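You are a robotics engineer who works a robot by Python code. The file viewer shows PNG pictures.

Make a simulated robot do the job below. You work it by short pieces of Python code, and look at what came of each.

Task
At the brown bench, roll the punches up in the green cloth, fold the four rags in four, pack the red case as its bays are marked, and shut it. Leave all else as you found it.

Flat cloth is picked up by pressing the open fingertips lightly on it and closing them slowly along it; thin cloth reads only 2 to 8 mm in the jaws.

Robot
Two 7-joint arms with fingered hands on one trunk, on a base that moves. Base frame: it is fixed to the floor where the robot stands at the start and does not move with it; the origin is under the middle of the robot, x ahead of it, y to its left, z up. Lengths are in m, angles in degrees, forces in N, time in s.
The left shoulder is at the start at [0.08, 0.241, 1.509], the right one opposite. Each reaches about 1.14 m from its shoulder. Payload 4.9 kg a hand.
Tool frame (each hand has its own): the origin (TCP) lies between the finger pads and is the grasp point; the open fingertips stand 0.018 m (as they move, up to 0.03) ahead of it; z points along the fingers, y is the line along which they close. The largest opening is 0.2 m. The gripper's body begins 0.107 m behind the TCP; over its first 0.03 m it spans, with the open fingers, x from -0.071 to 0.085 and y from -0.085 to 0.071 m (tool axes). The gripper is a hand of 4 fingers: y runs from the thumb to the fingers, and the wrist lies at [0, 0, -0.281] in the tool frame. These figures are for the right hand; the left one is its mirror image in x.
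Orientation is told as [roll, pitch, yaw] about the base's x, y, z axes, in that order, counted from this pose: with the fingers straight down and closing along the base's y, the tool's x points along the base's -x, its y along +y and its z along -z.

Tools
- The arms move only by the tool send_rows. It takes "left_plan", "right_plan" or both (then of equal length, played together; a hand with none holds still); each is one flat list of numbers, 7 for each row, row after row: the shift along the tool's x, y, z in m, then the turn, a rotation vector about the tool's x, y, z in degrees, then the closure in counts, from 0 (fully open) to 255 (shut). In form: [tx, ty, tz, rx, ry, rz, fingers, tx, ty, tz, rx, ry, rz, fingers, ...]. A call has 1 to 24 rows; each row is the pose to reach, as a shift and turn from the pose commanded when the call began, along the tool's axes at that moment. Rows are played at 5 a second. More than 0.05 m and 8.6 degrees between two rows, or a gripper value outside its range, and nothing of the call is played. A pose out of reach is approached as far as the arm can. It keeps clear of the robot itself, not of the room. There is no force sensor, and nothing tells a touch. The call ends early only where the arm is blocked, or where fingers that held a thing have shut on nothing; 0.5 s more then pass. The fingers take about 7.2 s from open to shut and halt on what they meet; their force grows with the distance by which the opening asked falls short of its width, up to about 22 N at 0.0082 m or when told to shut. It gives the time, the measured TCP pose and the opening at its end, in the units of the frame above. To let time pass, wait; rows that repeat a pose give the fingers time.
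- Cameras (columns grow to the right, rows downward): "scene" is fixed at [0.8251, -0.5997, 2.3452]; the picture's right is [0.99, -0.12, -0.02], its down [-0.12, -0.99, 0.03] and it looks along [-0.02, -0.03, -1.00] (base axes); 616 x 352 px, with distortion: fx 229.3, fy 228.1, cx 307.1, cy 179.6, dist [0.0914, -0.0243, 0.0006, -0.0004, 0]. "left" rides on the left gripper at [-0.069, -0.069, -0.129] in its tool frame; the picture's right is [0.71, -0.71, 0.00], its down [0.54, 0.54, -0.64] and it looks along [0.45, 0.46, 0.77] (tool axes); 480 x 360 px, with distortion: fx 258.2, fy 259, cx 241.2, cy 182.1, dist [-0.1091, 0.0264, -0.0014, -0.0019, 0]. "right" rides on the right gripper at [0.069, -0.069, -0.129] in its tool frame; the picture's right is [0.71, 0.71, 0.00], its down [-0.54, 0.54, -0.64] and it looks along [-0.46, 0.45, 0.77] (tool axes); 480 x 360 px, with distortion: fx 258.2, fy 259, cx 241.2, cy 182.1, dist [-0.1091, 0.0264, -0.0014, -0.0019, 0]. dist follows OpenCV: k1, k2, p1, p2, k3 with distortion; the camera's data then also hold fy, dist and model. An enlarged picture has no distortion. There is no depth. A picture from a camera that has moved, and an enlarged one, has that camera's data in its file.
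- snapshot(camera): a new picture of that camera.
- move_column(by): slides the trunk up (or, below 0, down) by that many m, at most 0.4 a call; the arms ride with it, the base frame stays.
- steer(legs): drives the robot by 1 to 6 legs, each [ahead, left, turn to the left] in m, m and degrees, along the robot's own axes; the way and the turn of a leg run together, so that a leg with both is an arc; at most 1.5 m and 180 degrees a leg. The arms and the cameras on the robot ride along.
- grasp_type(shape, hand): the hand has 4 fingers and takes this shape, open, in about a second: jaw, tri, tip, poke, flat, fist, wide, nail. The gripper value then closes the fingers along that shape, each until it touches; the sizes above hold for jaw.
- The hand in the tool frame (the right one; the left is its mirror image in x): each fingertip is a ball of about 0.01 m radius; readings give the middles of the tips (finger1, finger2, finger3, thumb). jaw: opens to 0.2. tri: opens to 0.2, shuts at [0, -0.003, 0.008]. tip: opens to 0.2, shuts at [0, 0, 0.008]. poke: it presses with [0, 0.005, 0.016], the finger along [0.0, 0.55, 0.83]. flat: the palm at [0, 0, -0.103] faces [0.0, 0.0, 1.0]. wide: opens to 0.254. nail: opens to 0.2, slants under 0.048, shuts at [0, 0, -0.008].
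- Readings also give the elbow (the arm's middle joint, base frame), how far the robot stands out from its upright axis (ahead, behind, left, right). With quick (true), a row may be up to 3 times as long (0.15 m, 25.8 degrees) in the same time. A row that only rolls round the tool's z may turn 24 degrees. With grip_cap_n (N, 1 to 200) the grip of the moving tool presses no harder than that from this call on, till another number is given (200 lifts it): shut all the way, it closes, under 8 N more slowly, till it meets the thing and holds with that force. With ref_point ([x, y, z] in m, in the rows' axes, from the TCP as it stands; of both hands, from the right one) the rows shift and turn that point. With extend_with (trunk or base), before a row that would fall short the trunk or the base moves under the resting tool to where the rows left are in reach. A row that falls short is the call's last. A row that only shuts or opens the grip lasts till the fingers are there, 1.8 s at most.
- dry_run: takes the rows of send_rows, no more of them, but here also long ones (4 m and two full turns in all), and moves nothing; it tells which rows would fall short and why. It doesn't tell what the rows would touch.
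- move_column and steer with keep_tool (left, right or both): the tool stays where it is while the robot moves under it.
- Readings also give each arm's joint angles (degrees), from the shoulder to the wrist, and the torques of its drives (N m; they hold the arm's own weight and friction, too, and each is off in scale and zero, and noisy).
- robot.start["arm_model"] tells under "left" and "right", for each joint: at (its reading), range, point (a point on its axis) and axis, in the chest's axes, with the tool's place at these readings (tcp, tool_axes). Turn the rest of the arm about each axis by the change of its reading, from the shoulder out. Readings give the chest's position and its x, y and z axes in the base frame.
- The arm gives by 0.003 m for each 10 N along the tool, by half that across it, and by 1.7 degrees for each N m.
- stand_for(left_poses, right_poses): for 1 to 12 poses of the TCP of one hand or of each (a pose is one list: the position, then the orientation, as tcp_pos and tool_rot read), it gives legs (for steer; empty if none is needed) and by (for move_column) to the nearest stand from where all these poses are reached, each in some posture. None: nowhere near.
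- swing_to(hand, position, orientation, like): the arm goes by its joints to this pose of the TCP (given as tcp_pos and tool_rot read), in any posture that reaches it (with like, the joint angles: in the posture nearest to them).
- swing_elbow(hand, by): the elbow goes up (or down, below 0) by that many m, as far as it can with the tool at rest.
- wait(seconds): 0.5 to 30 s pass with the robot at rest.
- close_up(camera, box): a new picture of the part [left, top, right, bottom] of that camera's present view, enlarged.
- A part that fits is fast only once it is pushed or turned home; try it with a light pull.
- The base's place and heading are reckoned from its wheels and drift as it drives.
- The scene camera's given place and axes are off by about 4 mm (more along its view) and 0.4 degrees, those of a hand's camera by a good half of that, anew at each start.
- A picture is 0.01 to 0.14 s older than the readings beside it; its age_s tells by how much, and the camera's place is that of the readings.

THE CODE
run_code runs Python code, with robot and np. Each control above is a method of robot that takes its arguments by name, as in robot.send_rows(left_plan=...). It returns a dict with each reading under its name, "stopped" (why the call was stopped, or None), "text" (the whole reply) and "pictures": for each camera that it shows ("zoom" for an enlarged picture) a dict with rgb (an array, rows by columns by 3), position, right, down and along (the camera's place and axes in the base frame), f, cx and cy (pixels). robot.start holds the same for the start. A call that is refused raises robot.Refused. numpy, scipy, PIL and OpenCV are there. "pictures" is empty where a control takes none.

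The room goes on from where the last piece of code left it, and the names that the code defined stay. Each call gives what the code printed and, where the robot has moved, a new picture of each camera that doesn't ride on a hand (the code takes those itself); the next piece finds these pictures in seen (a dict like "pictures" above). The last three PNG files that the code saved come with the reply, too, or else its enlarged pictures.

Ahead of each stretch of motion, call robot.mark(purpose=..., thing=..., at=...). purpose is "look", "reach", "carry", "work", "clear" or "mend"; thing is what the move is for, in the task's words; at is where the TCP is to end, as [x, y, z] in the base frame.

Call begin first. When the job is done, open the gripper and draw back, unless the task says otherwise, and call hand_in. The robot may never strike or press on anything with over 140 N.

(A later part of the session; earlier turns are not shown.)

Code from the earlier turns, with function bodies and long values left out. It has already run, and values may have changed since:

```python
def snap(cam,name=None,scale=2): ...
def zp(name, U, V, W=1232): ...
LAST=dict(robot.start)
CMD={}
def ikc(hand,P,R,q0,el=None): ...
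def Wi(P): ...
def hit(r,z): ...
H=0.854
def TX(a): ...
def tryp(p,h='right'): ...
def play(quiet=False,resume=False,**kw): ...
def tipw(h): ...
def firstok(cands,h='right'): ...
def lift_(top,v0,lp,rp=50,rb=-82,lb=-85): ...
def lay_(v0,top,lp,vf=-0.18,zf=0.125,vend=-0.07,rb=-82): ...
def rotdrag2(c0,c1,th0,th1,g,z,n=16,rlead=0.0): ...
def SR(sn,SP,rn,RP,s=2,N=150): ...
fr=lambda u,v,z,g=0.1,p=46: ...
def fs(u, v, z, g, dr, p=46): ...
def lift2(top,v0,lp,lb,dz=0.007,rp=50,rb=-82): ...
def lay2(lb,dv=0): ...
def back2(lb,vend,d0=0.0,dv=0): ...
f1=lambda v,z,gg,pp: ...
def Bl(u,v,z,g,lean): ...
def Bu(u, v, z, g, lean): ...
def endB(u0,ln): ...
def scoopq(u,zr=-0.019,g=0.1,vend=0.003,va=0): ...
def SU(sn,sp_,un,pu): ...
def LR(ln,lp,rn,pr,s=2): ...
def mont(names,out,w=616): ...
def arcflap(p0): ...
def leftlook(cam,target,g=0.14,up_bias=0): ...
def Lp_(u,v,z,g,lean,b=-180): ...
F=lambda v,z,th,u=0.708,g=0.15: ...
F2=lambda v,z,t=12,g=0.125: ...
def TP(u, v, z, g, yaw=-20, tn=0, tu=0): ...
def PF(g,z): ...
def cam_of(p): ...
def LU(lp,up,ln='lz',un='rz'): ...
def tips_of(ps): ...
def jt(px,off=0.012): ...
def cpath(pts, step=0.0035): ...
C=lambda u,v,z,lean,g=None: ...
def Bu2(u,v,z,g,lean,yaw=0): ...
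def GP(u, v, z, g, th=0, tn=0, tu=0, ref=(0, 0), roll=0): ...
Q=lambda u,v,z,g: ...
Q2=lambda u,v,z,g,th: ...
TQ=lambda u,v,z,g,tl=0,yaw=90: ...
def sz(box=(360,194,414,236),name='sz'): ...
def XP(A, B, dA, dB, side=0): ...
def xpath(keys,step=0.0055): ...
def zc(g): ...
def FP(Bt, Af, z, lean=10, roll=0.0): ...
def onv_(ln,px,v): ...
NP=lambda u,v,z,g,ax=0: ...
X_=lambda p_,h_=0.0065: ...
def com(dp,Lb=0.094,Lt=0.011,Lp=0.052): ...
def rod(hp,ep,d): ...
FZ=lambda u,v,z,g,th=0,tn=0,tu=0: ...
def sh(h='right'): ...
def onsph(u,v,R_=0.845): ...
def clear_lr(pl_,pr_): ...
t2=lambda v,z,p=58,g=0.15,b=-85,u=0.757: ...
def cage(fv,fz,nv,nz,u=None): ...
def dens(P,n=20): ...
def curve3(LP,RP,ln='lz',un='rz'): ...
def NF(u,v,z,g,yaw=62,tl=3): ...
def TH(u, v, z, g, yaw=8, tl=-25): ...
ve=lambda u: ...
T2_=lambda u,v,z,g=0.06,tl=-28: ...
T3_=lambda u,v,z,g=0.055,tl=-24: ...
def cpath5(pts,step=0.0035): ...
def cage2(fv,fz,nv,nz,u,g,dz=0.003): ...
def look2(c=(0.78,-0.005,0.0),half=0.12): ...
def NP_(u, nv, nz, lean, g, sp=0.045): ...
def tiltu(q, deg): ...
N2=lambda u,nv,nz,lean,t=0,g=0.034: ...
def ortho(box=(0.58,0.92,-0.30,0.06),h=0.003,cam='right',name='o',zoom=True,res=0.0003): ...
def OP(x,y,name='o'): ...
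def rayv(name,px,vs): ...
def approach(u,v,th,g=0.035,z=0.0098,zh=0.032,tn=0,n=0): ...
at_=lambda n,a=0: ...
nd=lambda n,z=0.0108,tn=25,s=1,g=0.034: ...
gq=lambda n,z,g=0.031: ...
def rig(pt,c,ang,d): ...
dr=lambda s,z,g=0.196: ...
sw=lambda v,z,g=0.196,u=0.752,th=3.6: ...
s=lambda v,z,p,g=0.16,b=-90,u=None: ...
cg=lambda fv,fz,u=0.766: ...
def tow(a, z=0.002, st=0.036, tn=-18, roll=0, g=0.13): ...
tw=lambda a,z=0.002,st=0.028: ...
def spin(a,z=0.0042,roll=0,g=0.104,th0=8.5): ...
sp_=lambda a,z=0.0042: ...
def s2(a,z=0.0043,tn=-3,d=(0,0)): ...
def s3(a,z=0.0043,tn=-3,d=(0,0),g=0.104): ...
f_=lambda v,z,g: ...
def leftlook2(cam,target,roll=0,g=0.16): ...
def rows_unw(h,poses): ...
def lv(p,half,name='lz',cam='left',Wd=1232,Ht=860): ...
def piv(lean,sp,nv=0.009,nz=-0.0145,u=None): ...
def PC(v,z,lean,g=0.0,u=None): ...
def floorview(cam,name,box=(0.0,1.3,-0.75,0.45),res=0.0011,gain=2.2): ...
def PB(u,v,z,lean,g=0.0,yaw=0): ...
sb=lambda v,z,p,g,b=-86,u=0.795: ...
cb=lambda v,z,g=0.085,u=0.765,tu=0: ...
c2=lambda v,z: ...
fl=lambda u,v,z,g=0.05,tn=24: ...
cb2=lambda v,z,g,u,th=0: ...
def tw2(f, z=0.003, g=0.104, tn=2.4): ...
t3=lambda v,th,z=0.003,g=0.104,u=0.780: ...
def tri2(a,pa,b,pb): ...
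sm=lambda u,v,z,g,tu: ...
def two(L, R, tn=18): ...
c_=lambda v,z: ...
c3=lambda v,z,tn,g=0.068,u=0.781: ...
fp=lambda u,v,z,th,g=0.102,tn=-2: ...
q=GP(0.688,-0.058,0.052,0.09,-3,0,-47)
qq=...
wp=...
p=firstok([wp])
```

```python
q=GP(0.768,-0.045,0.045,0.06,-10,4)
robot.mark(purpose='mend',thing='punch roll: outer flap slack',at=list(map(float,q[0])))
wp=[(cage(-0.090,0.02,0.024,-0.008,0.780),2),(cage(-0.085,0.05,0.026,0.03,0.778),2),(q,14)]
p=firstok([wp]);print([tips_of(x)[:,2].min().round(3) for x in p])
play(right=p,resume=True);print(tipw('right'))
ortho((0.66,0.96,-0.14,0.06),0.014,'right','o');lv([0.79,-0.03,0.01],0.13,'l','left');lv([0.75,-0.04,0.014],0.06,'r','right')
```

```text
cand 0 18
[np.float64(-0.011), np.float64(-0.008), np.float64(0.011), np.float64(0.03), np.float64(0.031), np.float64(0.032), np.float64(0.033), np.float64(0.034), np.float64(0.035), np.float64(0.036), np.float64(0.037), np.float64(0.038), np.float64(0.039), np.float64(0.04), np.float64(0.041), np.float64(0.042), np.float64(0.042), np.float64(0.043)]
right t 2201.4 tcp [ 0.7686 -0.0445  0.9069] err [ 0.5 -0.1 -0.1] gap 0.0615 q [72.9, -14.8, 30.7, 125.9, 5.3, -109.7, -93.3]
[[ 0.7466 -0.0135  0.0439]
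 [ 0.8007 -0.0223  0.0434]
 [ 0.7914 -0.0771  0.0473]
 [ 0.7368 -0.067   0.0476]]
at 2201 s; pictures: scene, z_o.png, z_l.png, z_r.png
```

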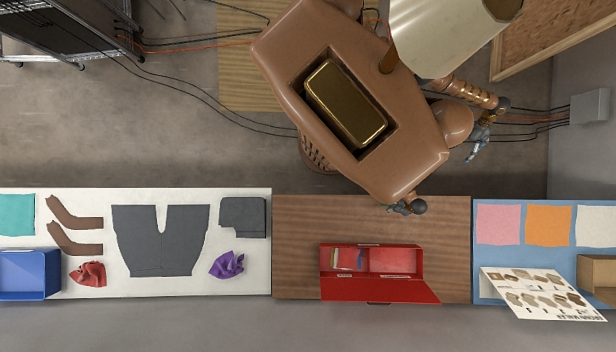

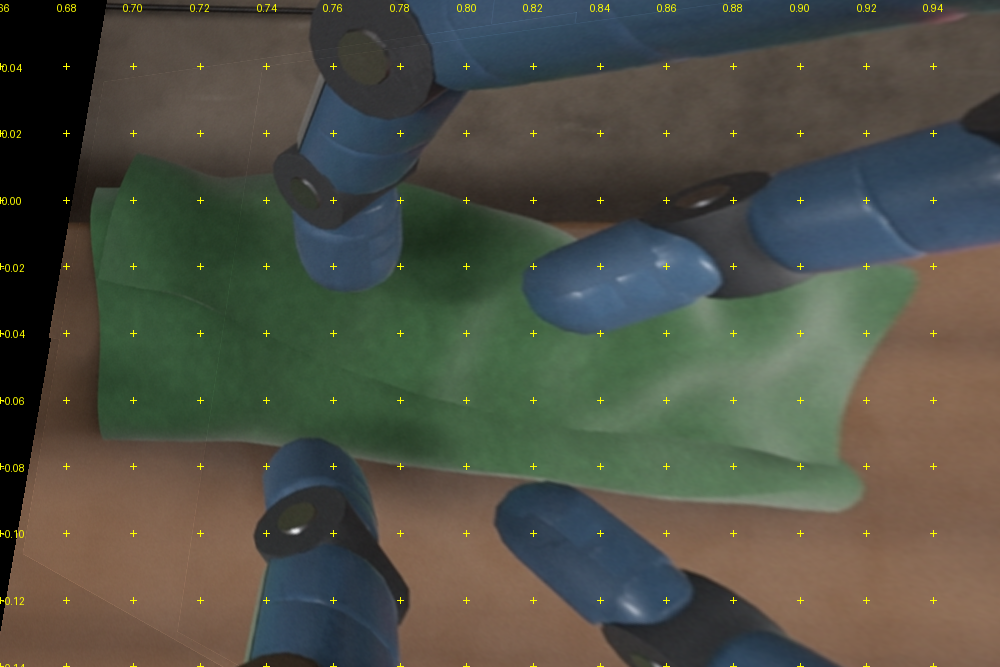

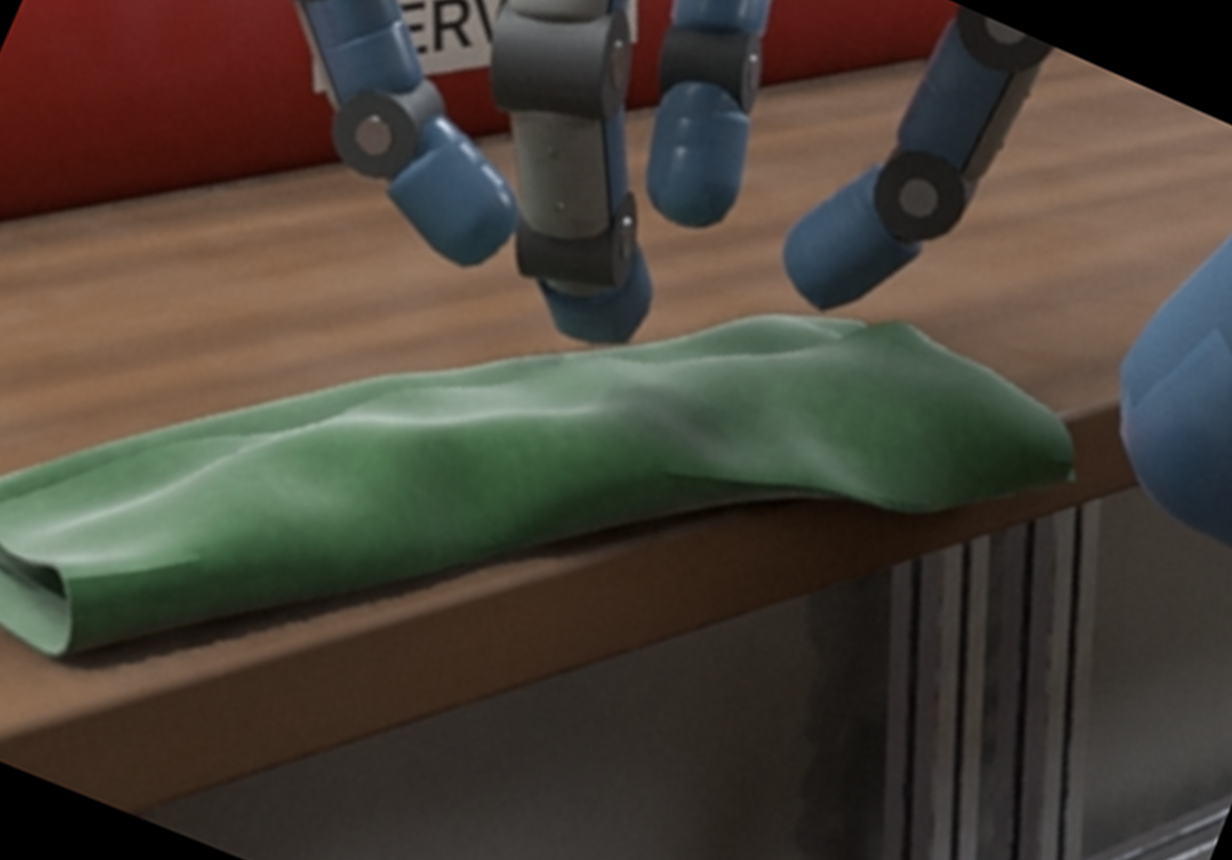

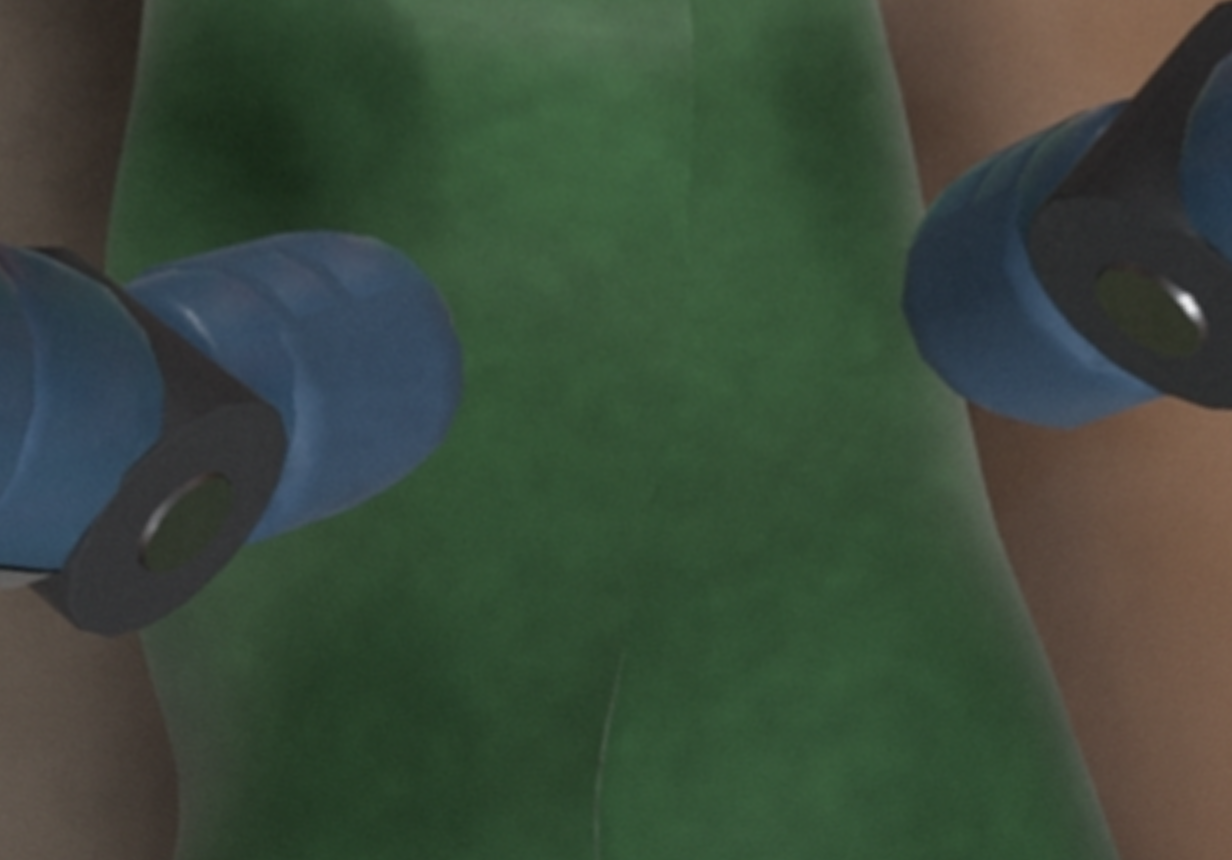

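```python
pf=lambda g,z,v=-0.0625:GP(0.760,v,z,g,-6,-0.5,0,(0,-1),0)
print(tips_of(pf(0.036,0.0212)).round(4))
p=firstok([[(pf(0.036,0.03),5),(pf(0.036,0.0212),2),(pf(0.008,0.0206,-0.060),6)]])
play(right=p,resume=True,grip_cap_n=16,quiet=True);print(tipw('right'))
a=CMD['right'];play(right=[[a[0],a[1],255]]*2,resume=True,quiet=True);print(tipw('right'))
m=Wi(a[0]+0.008*a[1][:,2]);print(m)
play(right=[GP(m[0],m[1]-0.001,0.026,0.0,-6),GP(m[0],m[1]-0.003,0.031,0.0,-6)],resume=True);print(tipw('right'))
lv([0.77,-0.04,0.015],0.11,'l','left');lv([0.735,-0.045,0.014],0.06,'r','right')
```

```text
[[ 0.7447 -0.0218  0.0215]
 [ 0.7834 -0.0259  0.0215]
 [ 0.7793 -0.0645  0.0212]
 [ 0.7407 -0.0605  0.0212]]
cand 0 13
[[ 0.7559 -0.0438  0.0257]
 [ 0.7698 -0.0437  0.0241]
 [ 0.7661 -0.0573  0.0236]
 [ 0.7519 -0.0573  0.0237]]
[[ 0.7559 -0.0438  0.0259]
 [ 0.7698 -0.0437  0.0243]
 [ 0.7661 -0.0573  0.0238]
 [ 0.7519 -0.0573  0.0239]]
[ 0.761  -0.0505  0.8747]
STOPPED: stopped in row 2 (right hand): the held thing left the tool; the commanded pose is now the measured one
stopped in row 2 (right hand): the held thing left the tool; the commanded pose is now the measured one
STOPPED: stopped in row 1 (right hand): the held thing left the tool; the commanded pose is now the measured one
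stopped in row 1 (right hand): the held thing left the tool; the commanded pose is now the measured one
right t 2207.6 tcp [ 0.7612 -0.054   0.8929] err [ 0.1 -0.5 -0.1] gap 0.0 q [73.1, -12.5, 34.6, 121.9, 8.0, -111.0, -100.3]
[[ 0.7539 -0.0451  0.0293]
 [ 0.7709 -0.0476  0.0296]
 [ 0.7681 -0.061   0.0295]
 [ 0.7531 -0.0606  0.029 ]]
at 2208 s; pictures: scene, z_l.png, z_r.png
```

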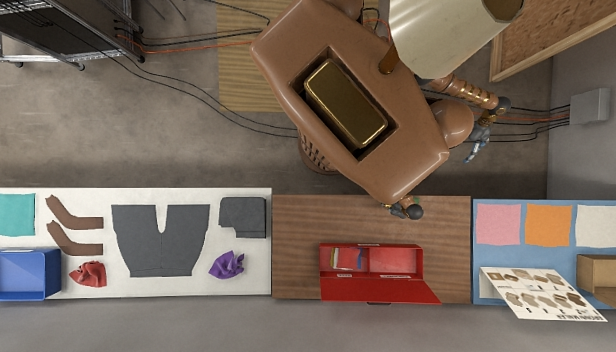

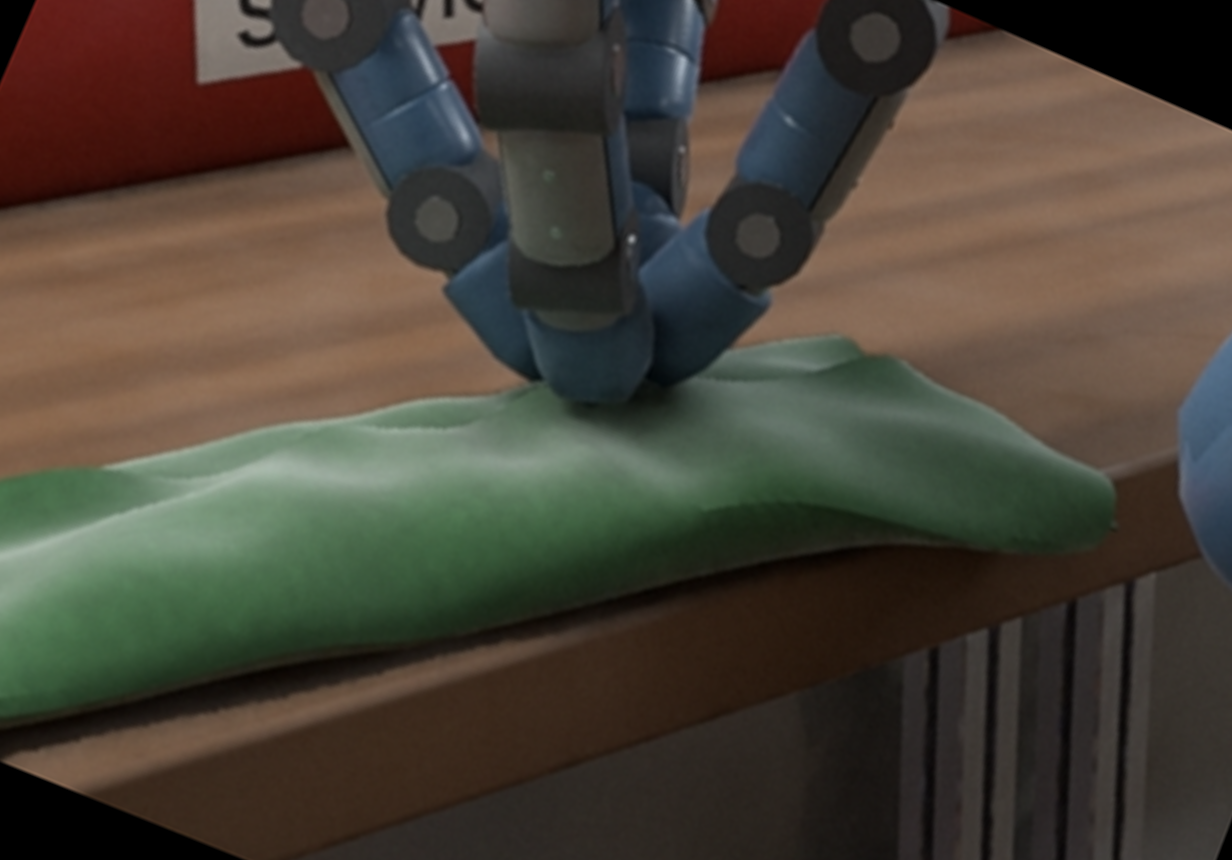

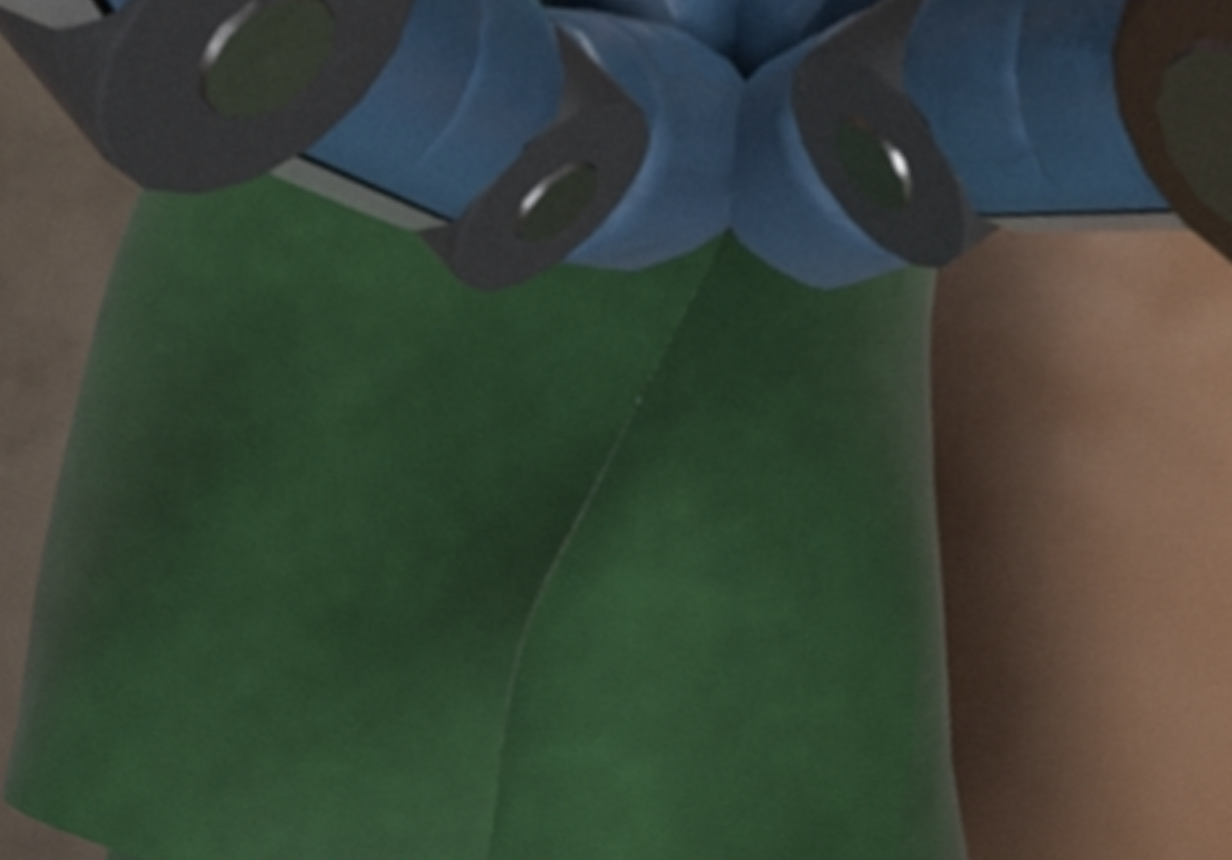

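```python
one=lambda u,v,z,g=0.04:GP(u,v,z,g,0,16,-18,(-1,1),0)
print(tips_of(one(0.738,-0.019,0.0205)).round(4))
p=firstok([[(one(0.742,-0.03,0.04,0.02),4),(one(0.739,-0.017,0.034),4),(one(0.738,-0.018,0.0200),3),(one(0.737,-0.050,0.0200),7)]])
play(right=p,resume=True,grip_cap_n=12);print(tipw('right'))
p=firstok([[(one(0.737,-0.050,0.04),2),(cage(-0.085,0.06,0.03,0.035,0.779),18)]])
play(right=p,resume=True)
ortho((0.66,0.96,-0.14,0.06),0.013,'right','o');lv([0.79,-0.03,0.01],0.13,'l','left')
```

```text
[[ 0.738  -0.019   0.0205]
 [ 0.7777 -0.019   0.0334]
 [ 0.7741 -0.0591  0.0443]
 [ 0.7344 -0.0591  0.0314]]
cand 0 18
right t 2211.7 tcp [ 0.7531 -0.0676  0.8938] err [0.4 0.2 0.6] gap 0.0411 q [77.8, -27.9, 32.9, 127.8, 23.0, -80.8, -103.8]
[[ 0.7374 -0.0497  0.0212]
 [ 0.7776 -0.0494  0.0341]
 [ 0.7738 -0.0899  0.045 ]
 [ 0.7342 -0.0895  0.0314]]
cand 0 20
right t 2216.1 tcp [ 0.779  -0.0259  0.9096] err [-0.  -0.1  0.3] gap 0.1431 q [69.4, -22.4, 25.8, 131.1, 1.9, -100.9, -94.5]
at 2216 s; pictures: scene, z_o.png, z_l.png
```

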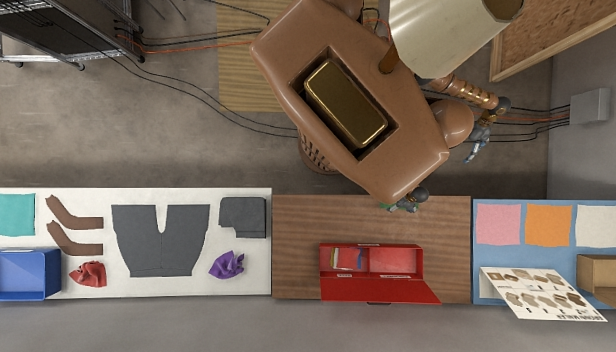

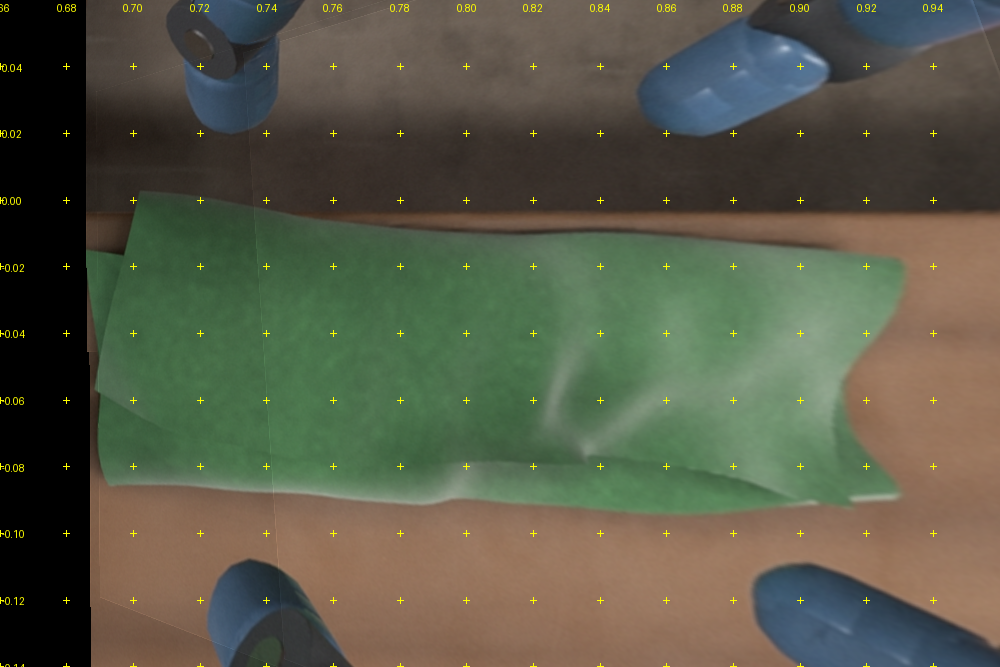

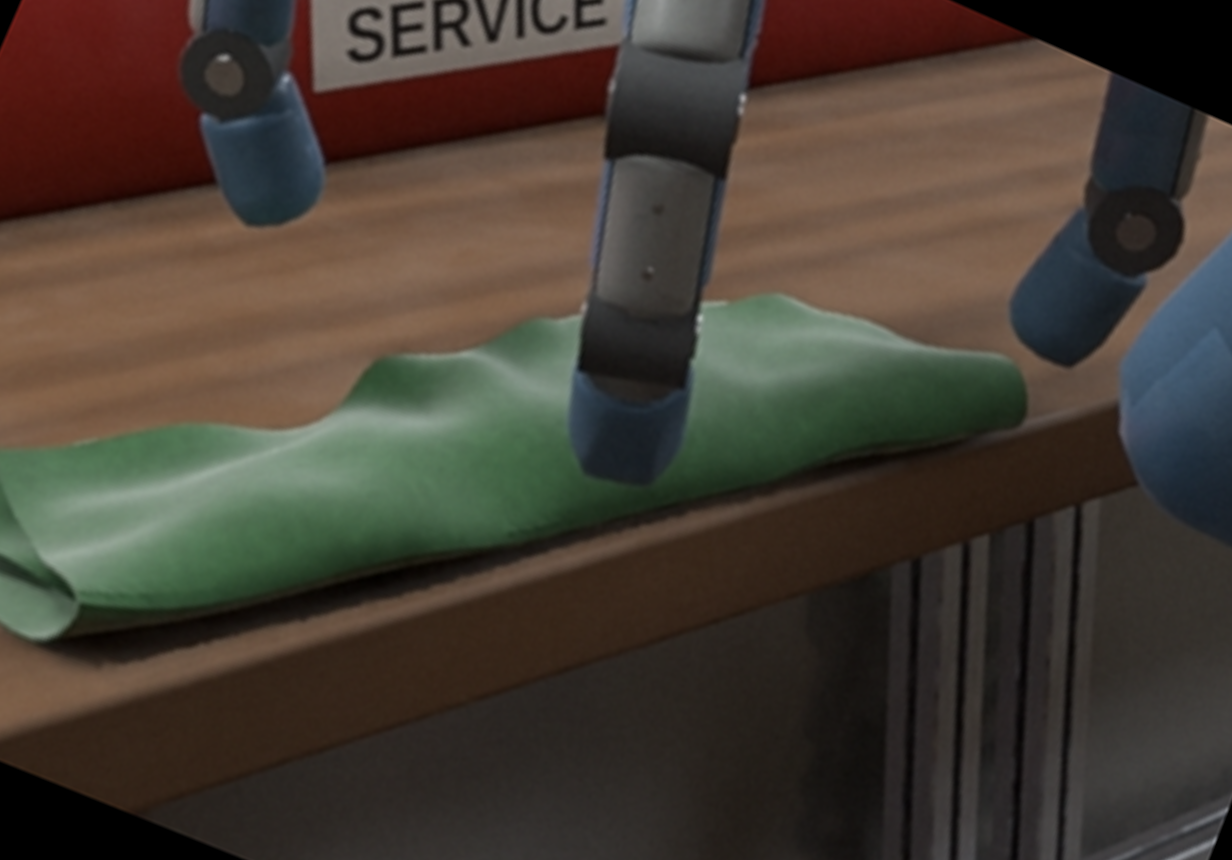

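```python
c4=lambda v,z,g=0.085:cb2(v,z,g,0.781,-1.5)
robot.mark(purpose='mend',thing='punch roll: inner hem over the last punch',at=list(map(float,c4(-0.041,0.0215)[0])))
p=firstok([[(c4(-0.062,0.045),11),(c4(-0.063,0.0215),3),(c4(-0.041,0.0215),5)]])
play(right=p,resume=True);print(tipw('right'))
p=firstok([[(c4(-0.041,0.04),2),(cage(-0.085,0.06,0.026,0.035,0.779),10)]])
play(right=p,resume=True)
ortho((0.66,0.96,-0.14,0.06),0.013,'right','o');lv([0.79,-0.03,0.01],0.13,'l','left')
```

```text
cand 0 19
right t 2220.4 tcp [ 0.7805 -0.0735  0.8958] err [ 0.3 -0.1  1.3] gap 0.0846 q [69.0, -20.0, 27.6, 126.4, -2.2, -94.8, -95.5]
[[ 0.7448 -0.0401  0.0224]
 [ 0.8183 -0.0429  0.0227]
 [ 0.8157 -0.112   0.0456]
 [ 0.7421 -0.1099  0.0455]]
cand 0 12
right t 2223.3 tcp [ 0.7791 -0.028   0.9093] err [ 0.1 -0.3 -0. ] gap 0.1401 q [70.3, -22.1, 25.3, 130.9, 1.5, -100.8, -95.0]
at 2223 s; pictures: scene, z_o.png, z_l.png
```

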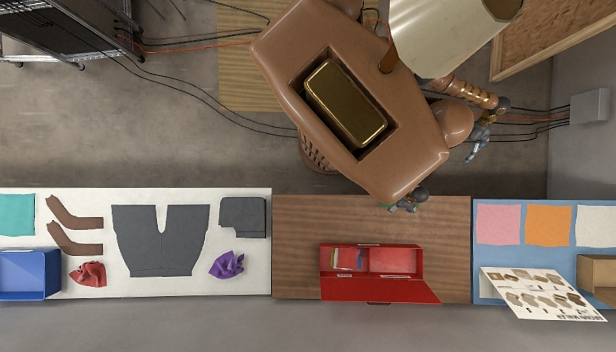

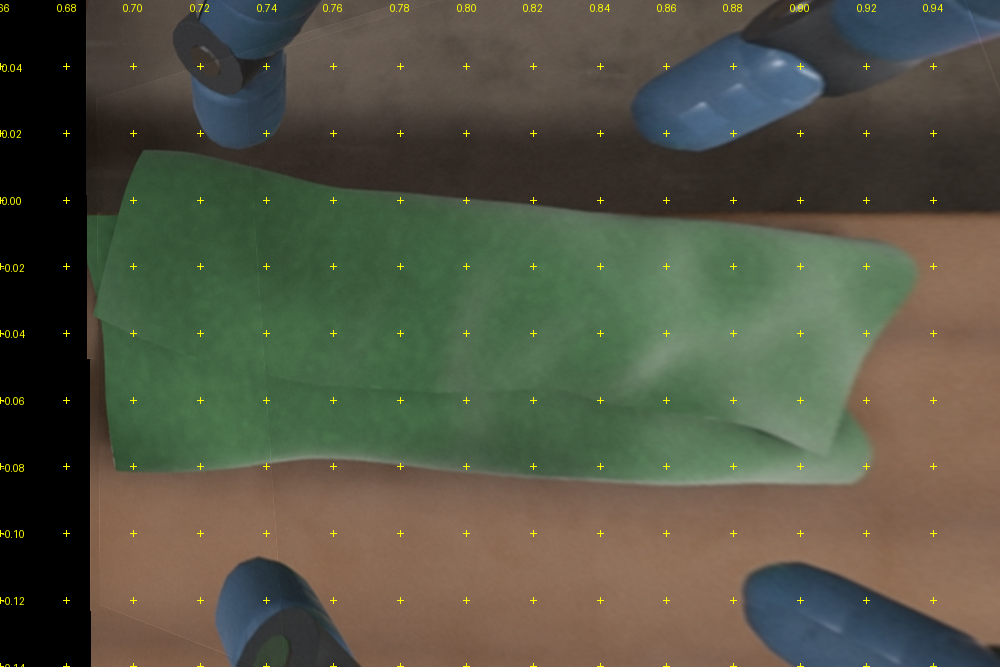

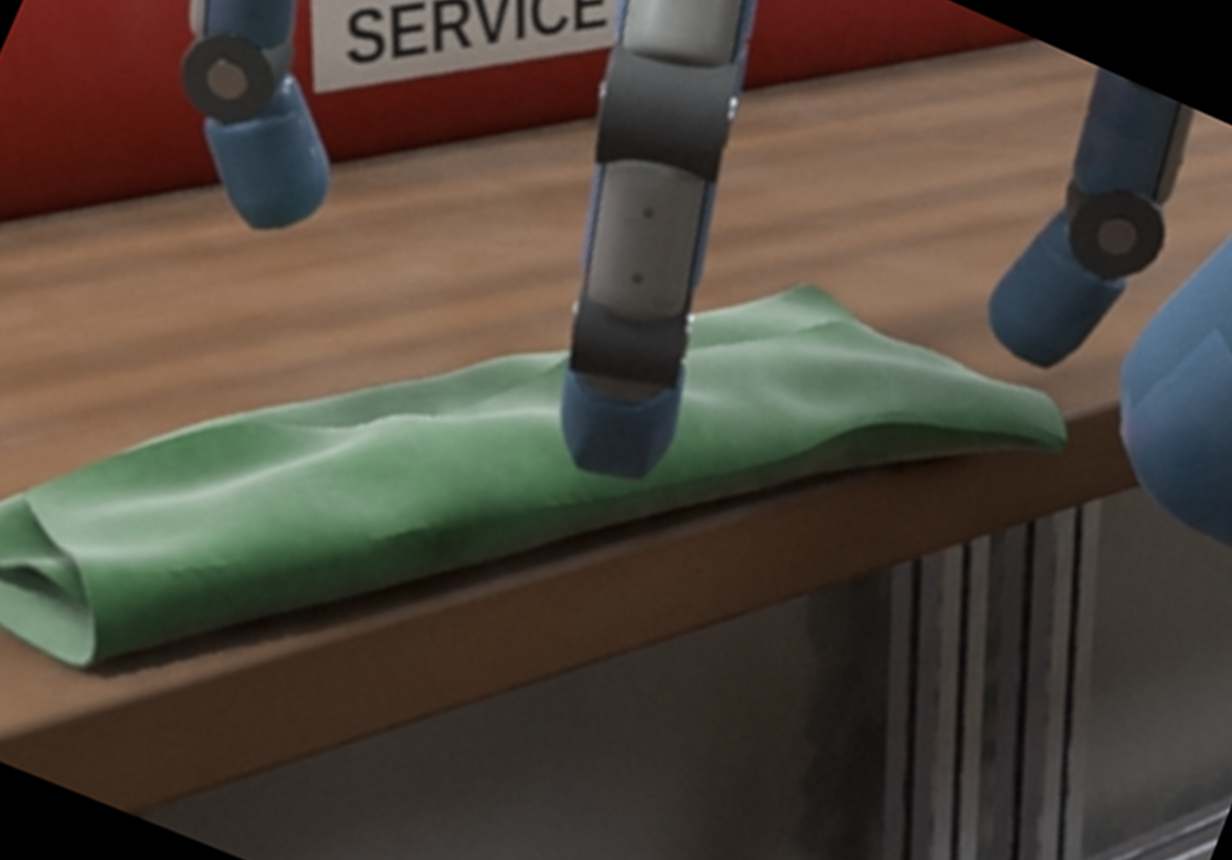

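```python
robot.mark(purpose='reach',thing='punch roll',at=list(map(float,cage(-0.064,0.0105,0.013,-0.0145,0.785)[0])))
wp=[(cage(-0.072,0.05,0.031,0.0,0.779),3),(cage(-0.074,0.036,0.028,-0.021,0.779),2),(cage(-0.088,0.034,0.0148,-0.017,0.779),2),(cage(-0.096,0.0112,0.0138,-0.0145,0.779),3)]
p=firstok([wp]);play(right=p,resume=True,grip_cap_n=12,quiet=True);print(tipw('right'))
def cp2(a,b,step=0.003):
    a=np.array(a,float);b=np.array(b,float);n=int(np.ceil(abs(a[0]-b[0])/step));return [cage(*(a+(b-a)*k/n)) for k in range(1,n+1)]
p=cp2((-0.096,0.0112,0.0138,-0.0145,0.779),(-0.068,0.0108,0.0135,-0.0145,0.784))
if tryp(p):play(right=p,resume=True,grip_cap_n=12);print(tipw('right'))
ortho((0.66,0.96,-0.12,0.06),0.010,'right','o');lv([0.79,-0.01,0.0],0.12,'l','left')
```

```text
cand 0 10
[[ 0.7223  0.0144 -0.0137]
 [ 0.8348  0.0138 -0.0141]
 [ 0.8358 -0.096   0.011 ]
 [ 0.7233 -0.0964  0.0103]]
right t 2228.2 tcp [ 0.7837 -0.0245  0.8594] err [-0.3  0.4 -0.4] gap 0.1014 q [72.2, -25.7, 18.9, 126.0, -3.7, -88.8, -91.4]
[[ 0.7407  0.014  -0.0154]
 [ 0.8274  0.0142 -0.0153]
 [ 0.8267 -0.0679  0.0106]
 [ 0.7412 -0.0677  0.0094]]
at 2228 s; pictures: scene, z_o.png, z_l.png
```

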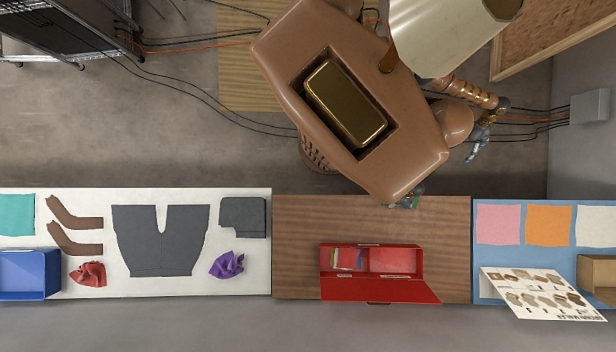

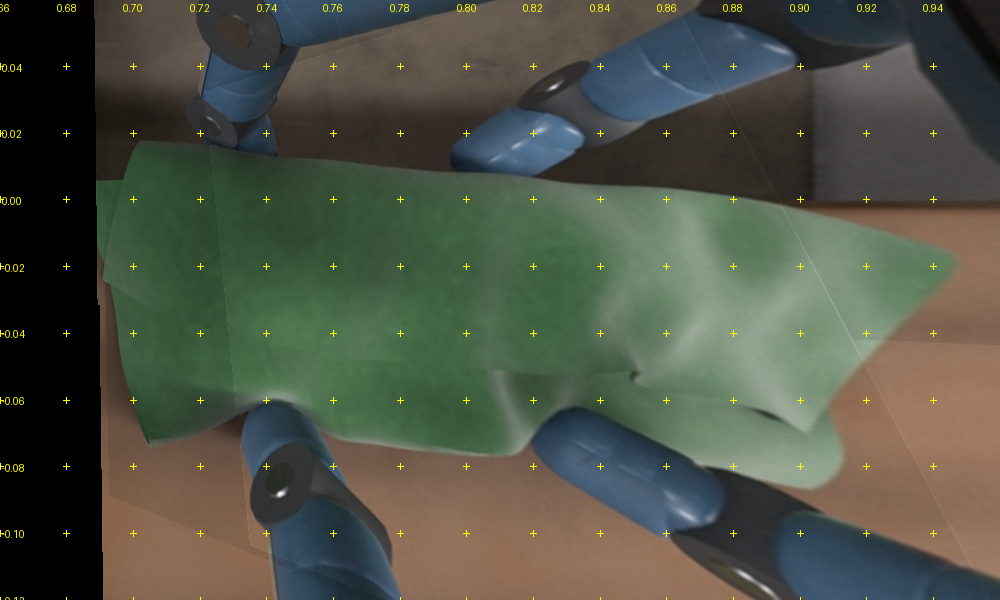

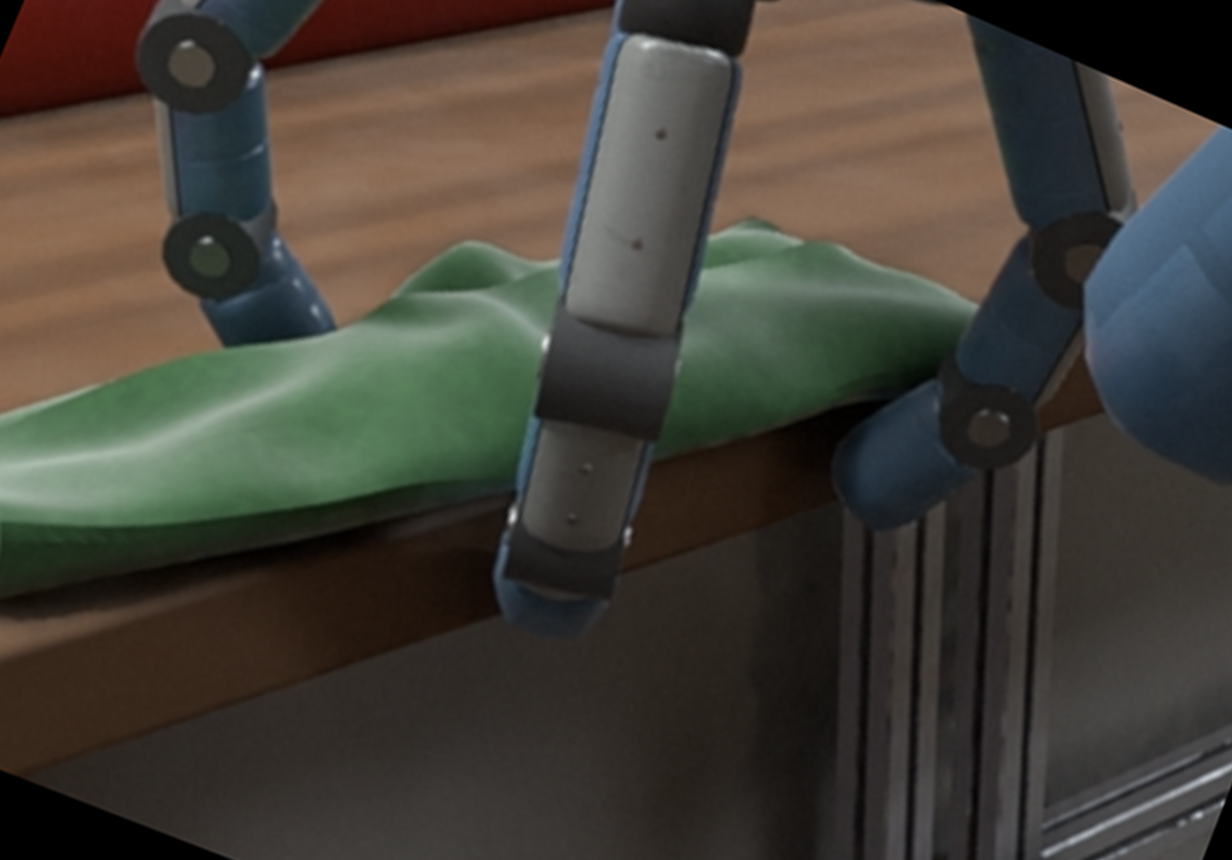

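```python
p=cp2((-0.068,0.0108,0.0135,-0.0145,0.784),(-0.053,0.0108,0.013,-0.014,0.786),0.0026)
if tryp(p):play(right=p,resume=True,grip_cap_n=12);print(tipw('right'))
ortho((0.66,0.96,-0.12,0.06),0.010,'right','o');lv([0.79,-0.0,0.0],0.12,'l','left');lv([0.74,0.0,0.0],0.06,'r','right')
```

```text
right t 2229.9 tcp [ 0.7855 -0.0166  0.86  ] err [-0.4  0.7  0.1] gap 0.0804 q [72.5, -27.7, 15.7, 127.0, -7.6, -86.0, -88.7]
[[ 0.7503  0.0134 -0.0133]
 [ 0.8196  0.0134 -0.014 ]
 [ 0.8201 -0.0517  0.0114]
 [ 0.7498 -0.052   0.0109]]
at 2230 s; pictures: scene, z_o.png, z_l.png, z_r.png
```

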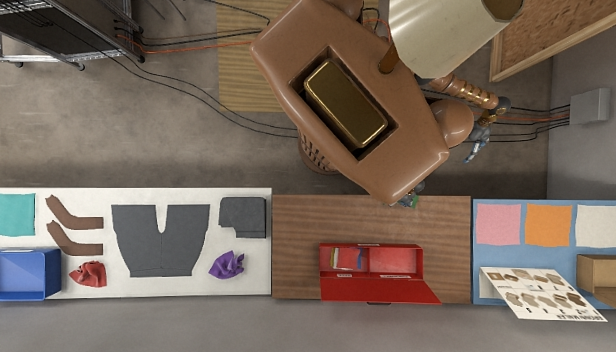

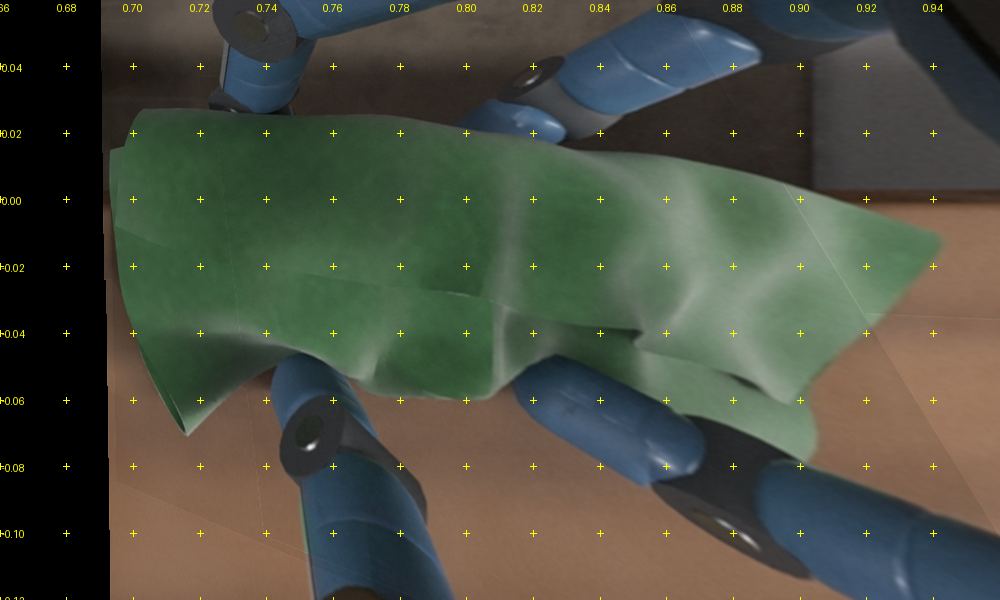

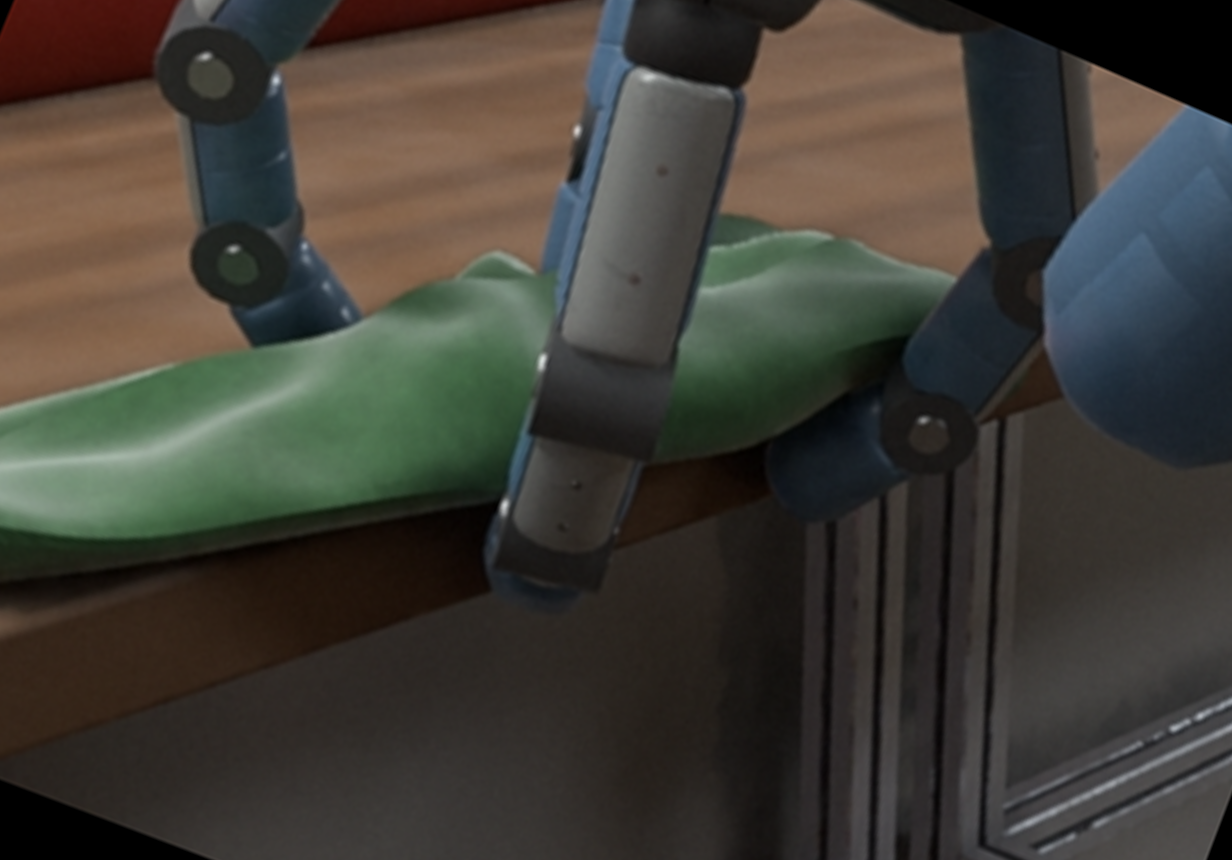

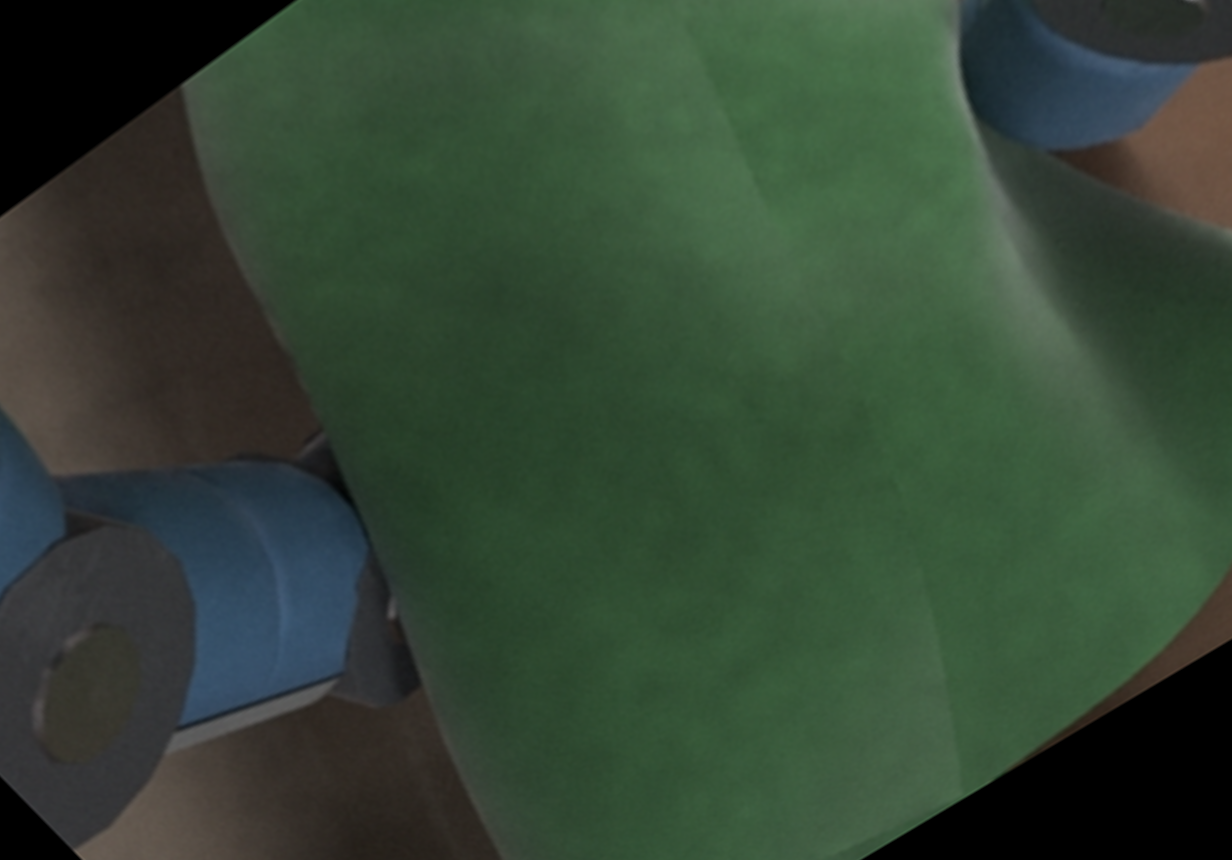

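```python
robot.mark(purpose='reach',thing='punch roll',at=list(map(float,piv(65,0.046,0.0135,-0.0138)[0])))
N_=(0.0135,-0.0138)
wp=[(piv(26,0.0702,*N_),2),(piv(36,0.0702,*N_),2),(piv(50,0.066,*N_),3),(piv(65,0.056,*N_),4),(piv(65,0.0465,*N_),4)]
p=firstok([wp]);print(clear_lr(CMD['left'],p))
play(right=p,resume=True,grip_cap_n=12);print(tipw('right'))
lv([0.79,0.0,0.0],0.10,'l','left');snap('right','r');lv([0.77,0.0,0.004],0.06,'r2','right')
```

```text
cand 0 15
0.13817501050061873
STOPPED: stopped in row 7 (right hand): the arm was blocked (arm near the robot's body); the commanded pose is now the measured one
stopped in row 7 (right hand): the arm was blocked (arm near the robot's body); the commanded pose is now the measured one
Traceback (most recent call last):
  File "code897", line 5, in <module>
    play(right=p,resume=True,grip_cap_n=12);print(tipw('right'))
    ~~~~^^^^^^^^^^^^^^^^^^^^^^^^^^^^^^^^^^^
  File "code155", line 15, in play
    raise Halt(r['stopped'])
Halt: stopped in row 7 (right hand): the arm was blocked (arm near the robot's body); the commanded pose is now the measured one
at 2232 s; pictures: scene
```

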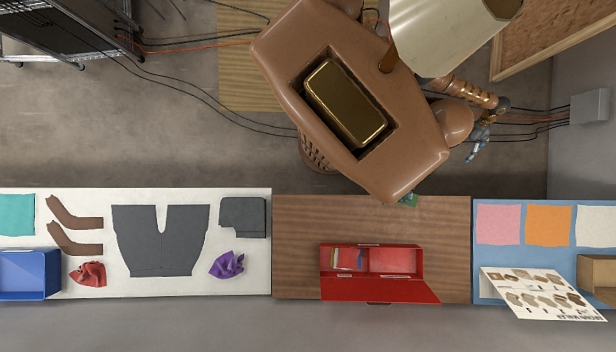

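```python
print(LAST['right_joint angles'],tipw('right'),(sh()[[1,3,5]]-[0,0,H]).round(3),LAST['right_finger_gap'],CMD['right'][2])
R_=CMD['right'][1];d=Wi(CMD['right'][0]+R_[:,2])-Wi(CMD['right'][0]);print('lean',np.degrees(np.arccos(-d[2])),d)
lv([0.79,0.0,0.0],0.12,'l','left');snap('right','r')
```

```text
[72.7, -35.8, 4.0, 126.5, -32.1, -70.1, -72.5] [[ 0.7614  0.0101 -0.0063]
 [ 0.81    0.0095 -0.007 ]
 [ 0.8092 -0.0268  0.0249]
 [ 0.7601 -0.0303  0.026 ]] [[0.637 0.308 0.654]
 [0.438 0.416 0.266]
 [0.783 0.187 0.233]] 0.0654 195.37981342080516
lean 39.607538930520214 [-0.0027 -0.6375 -0.7704]
at 2232 s; pictures: z_l.png, s_r.png
```

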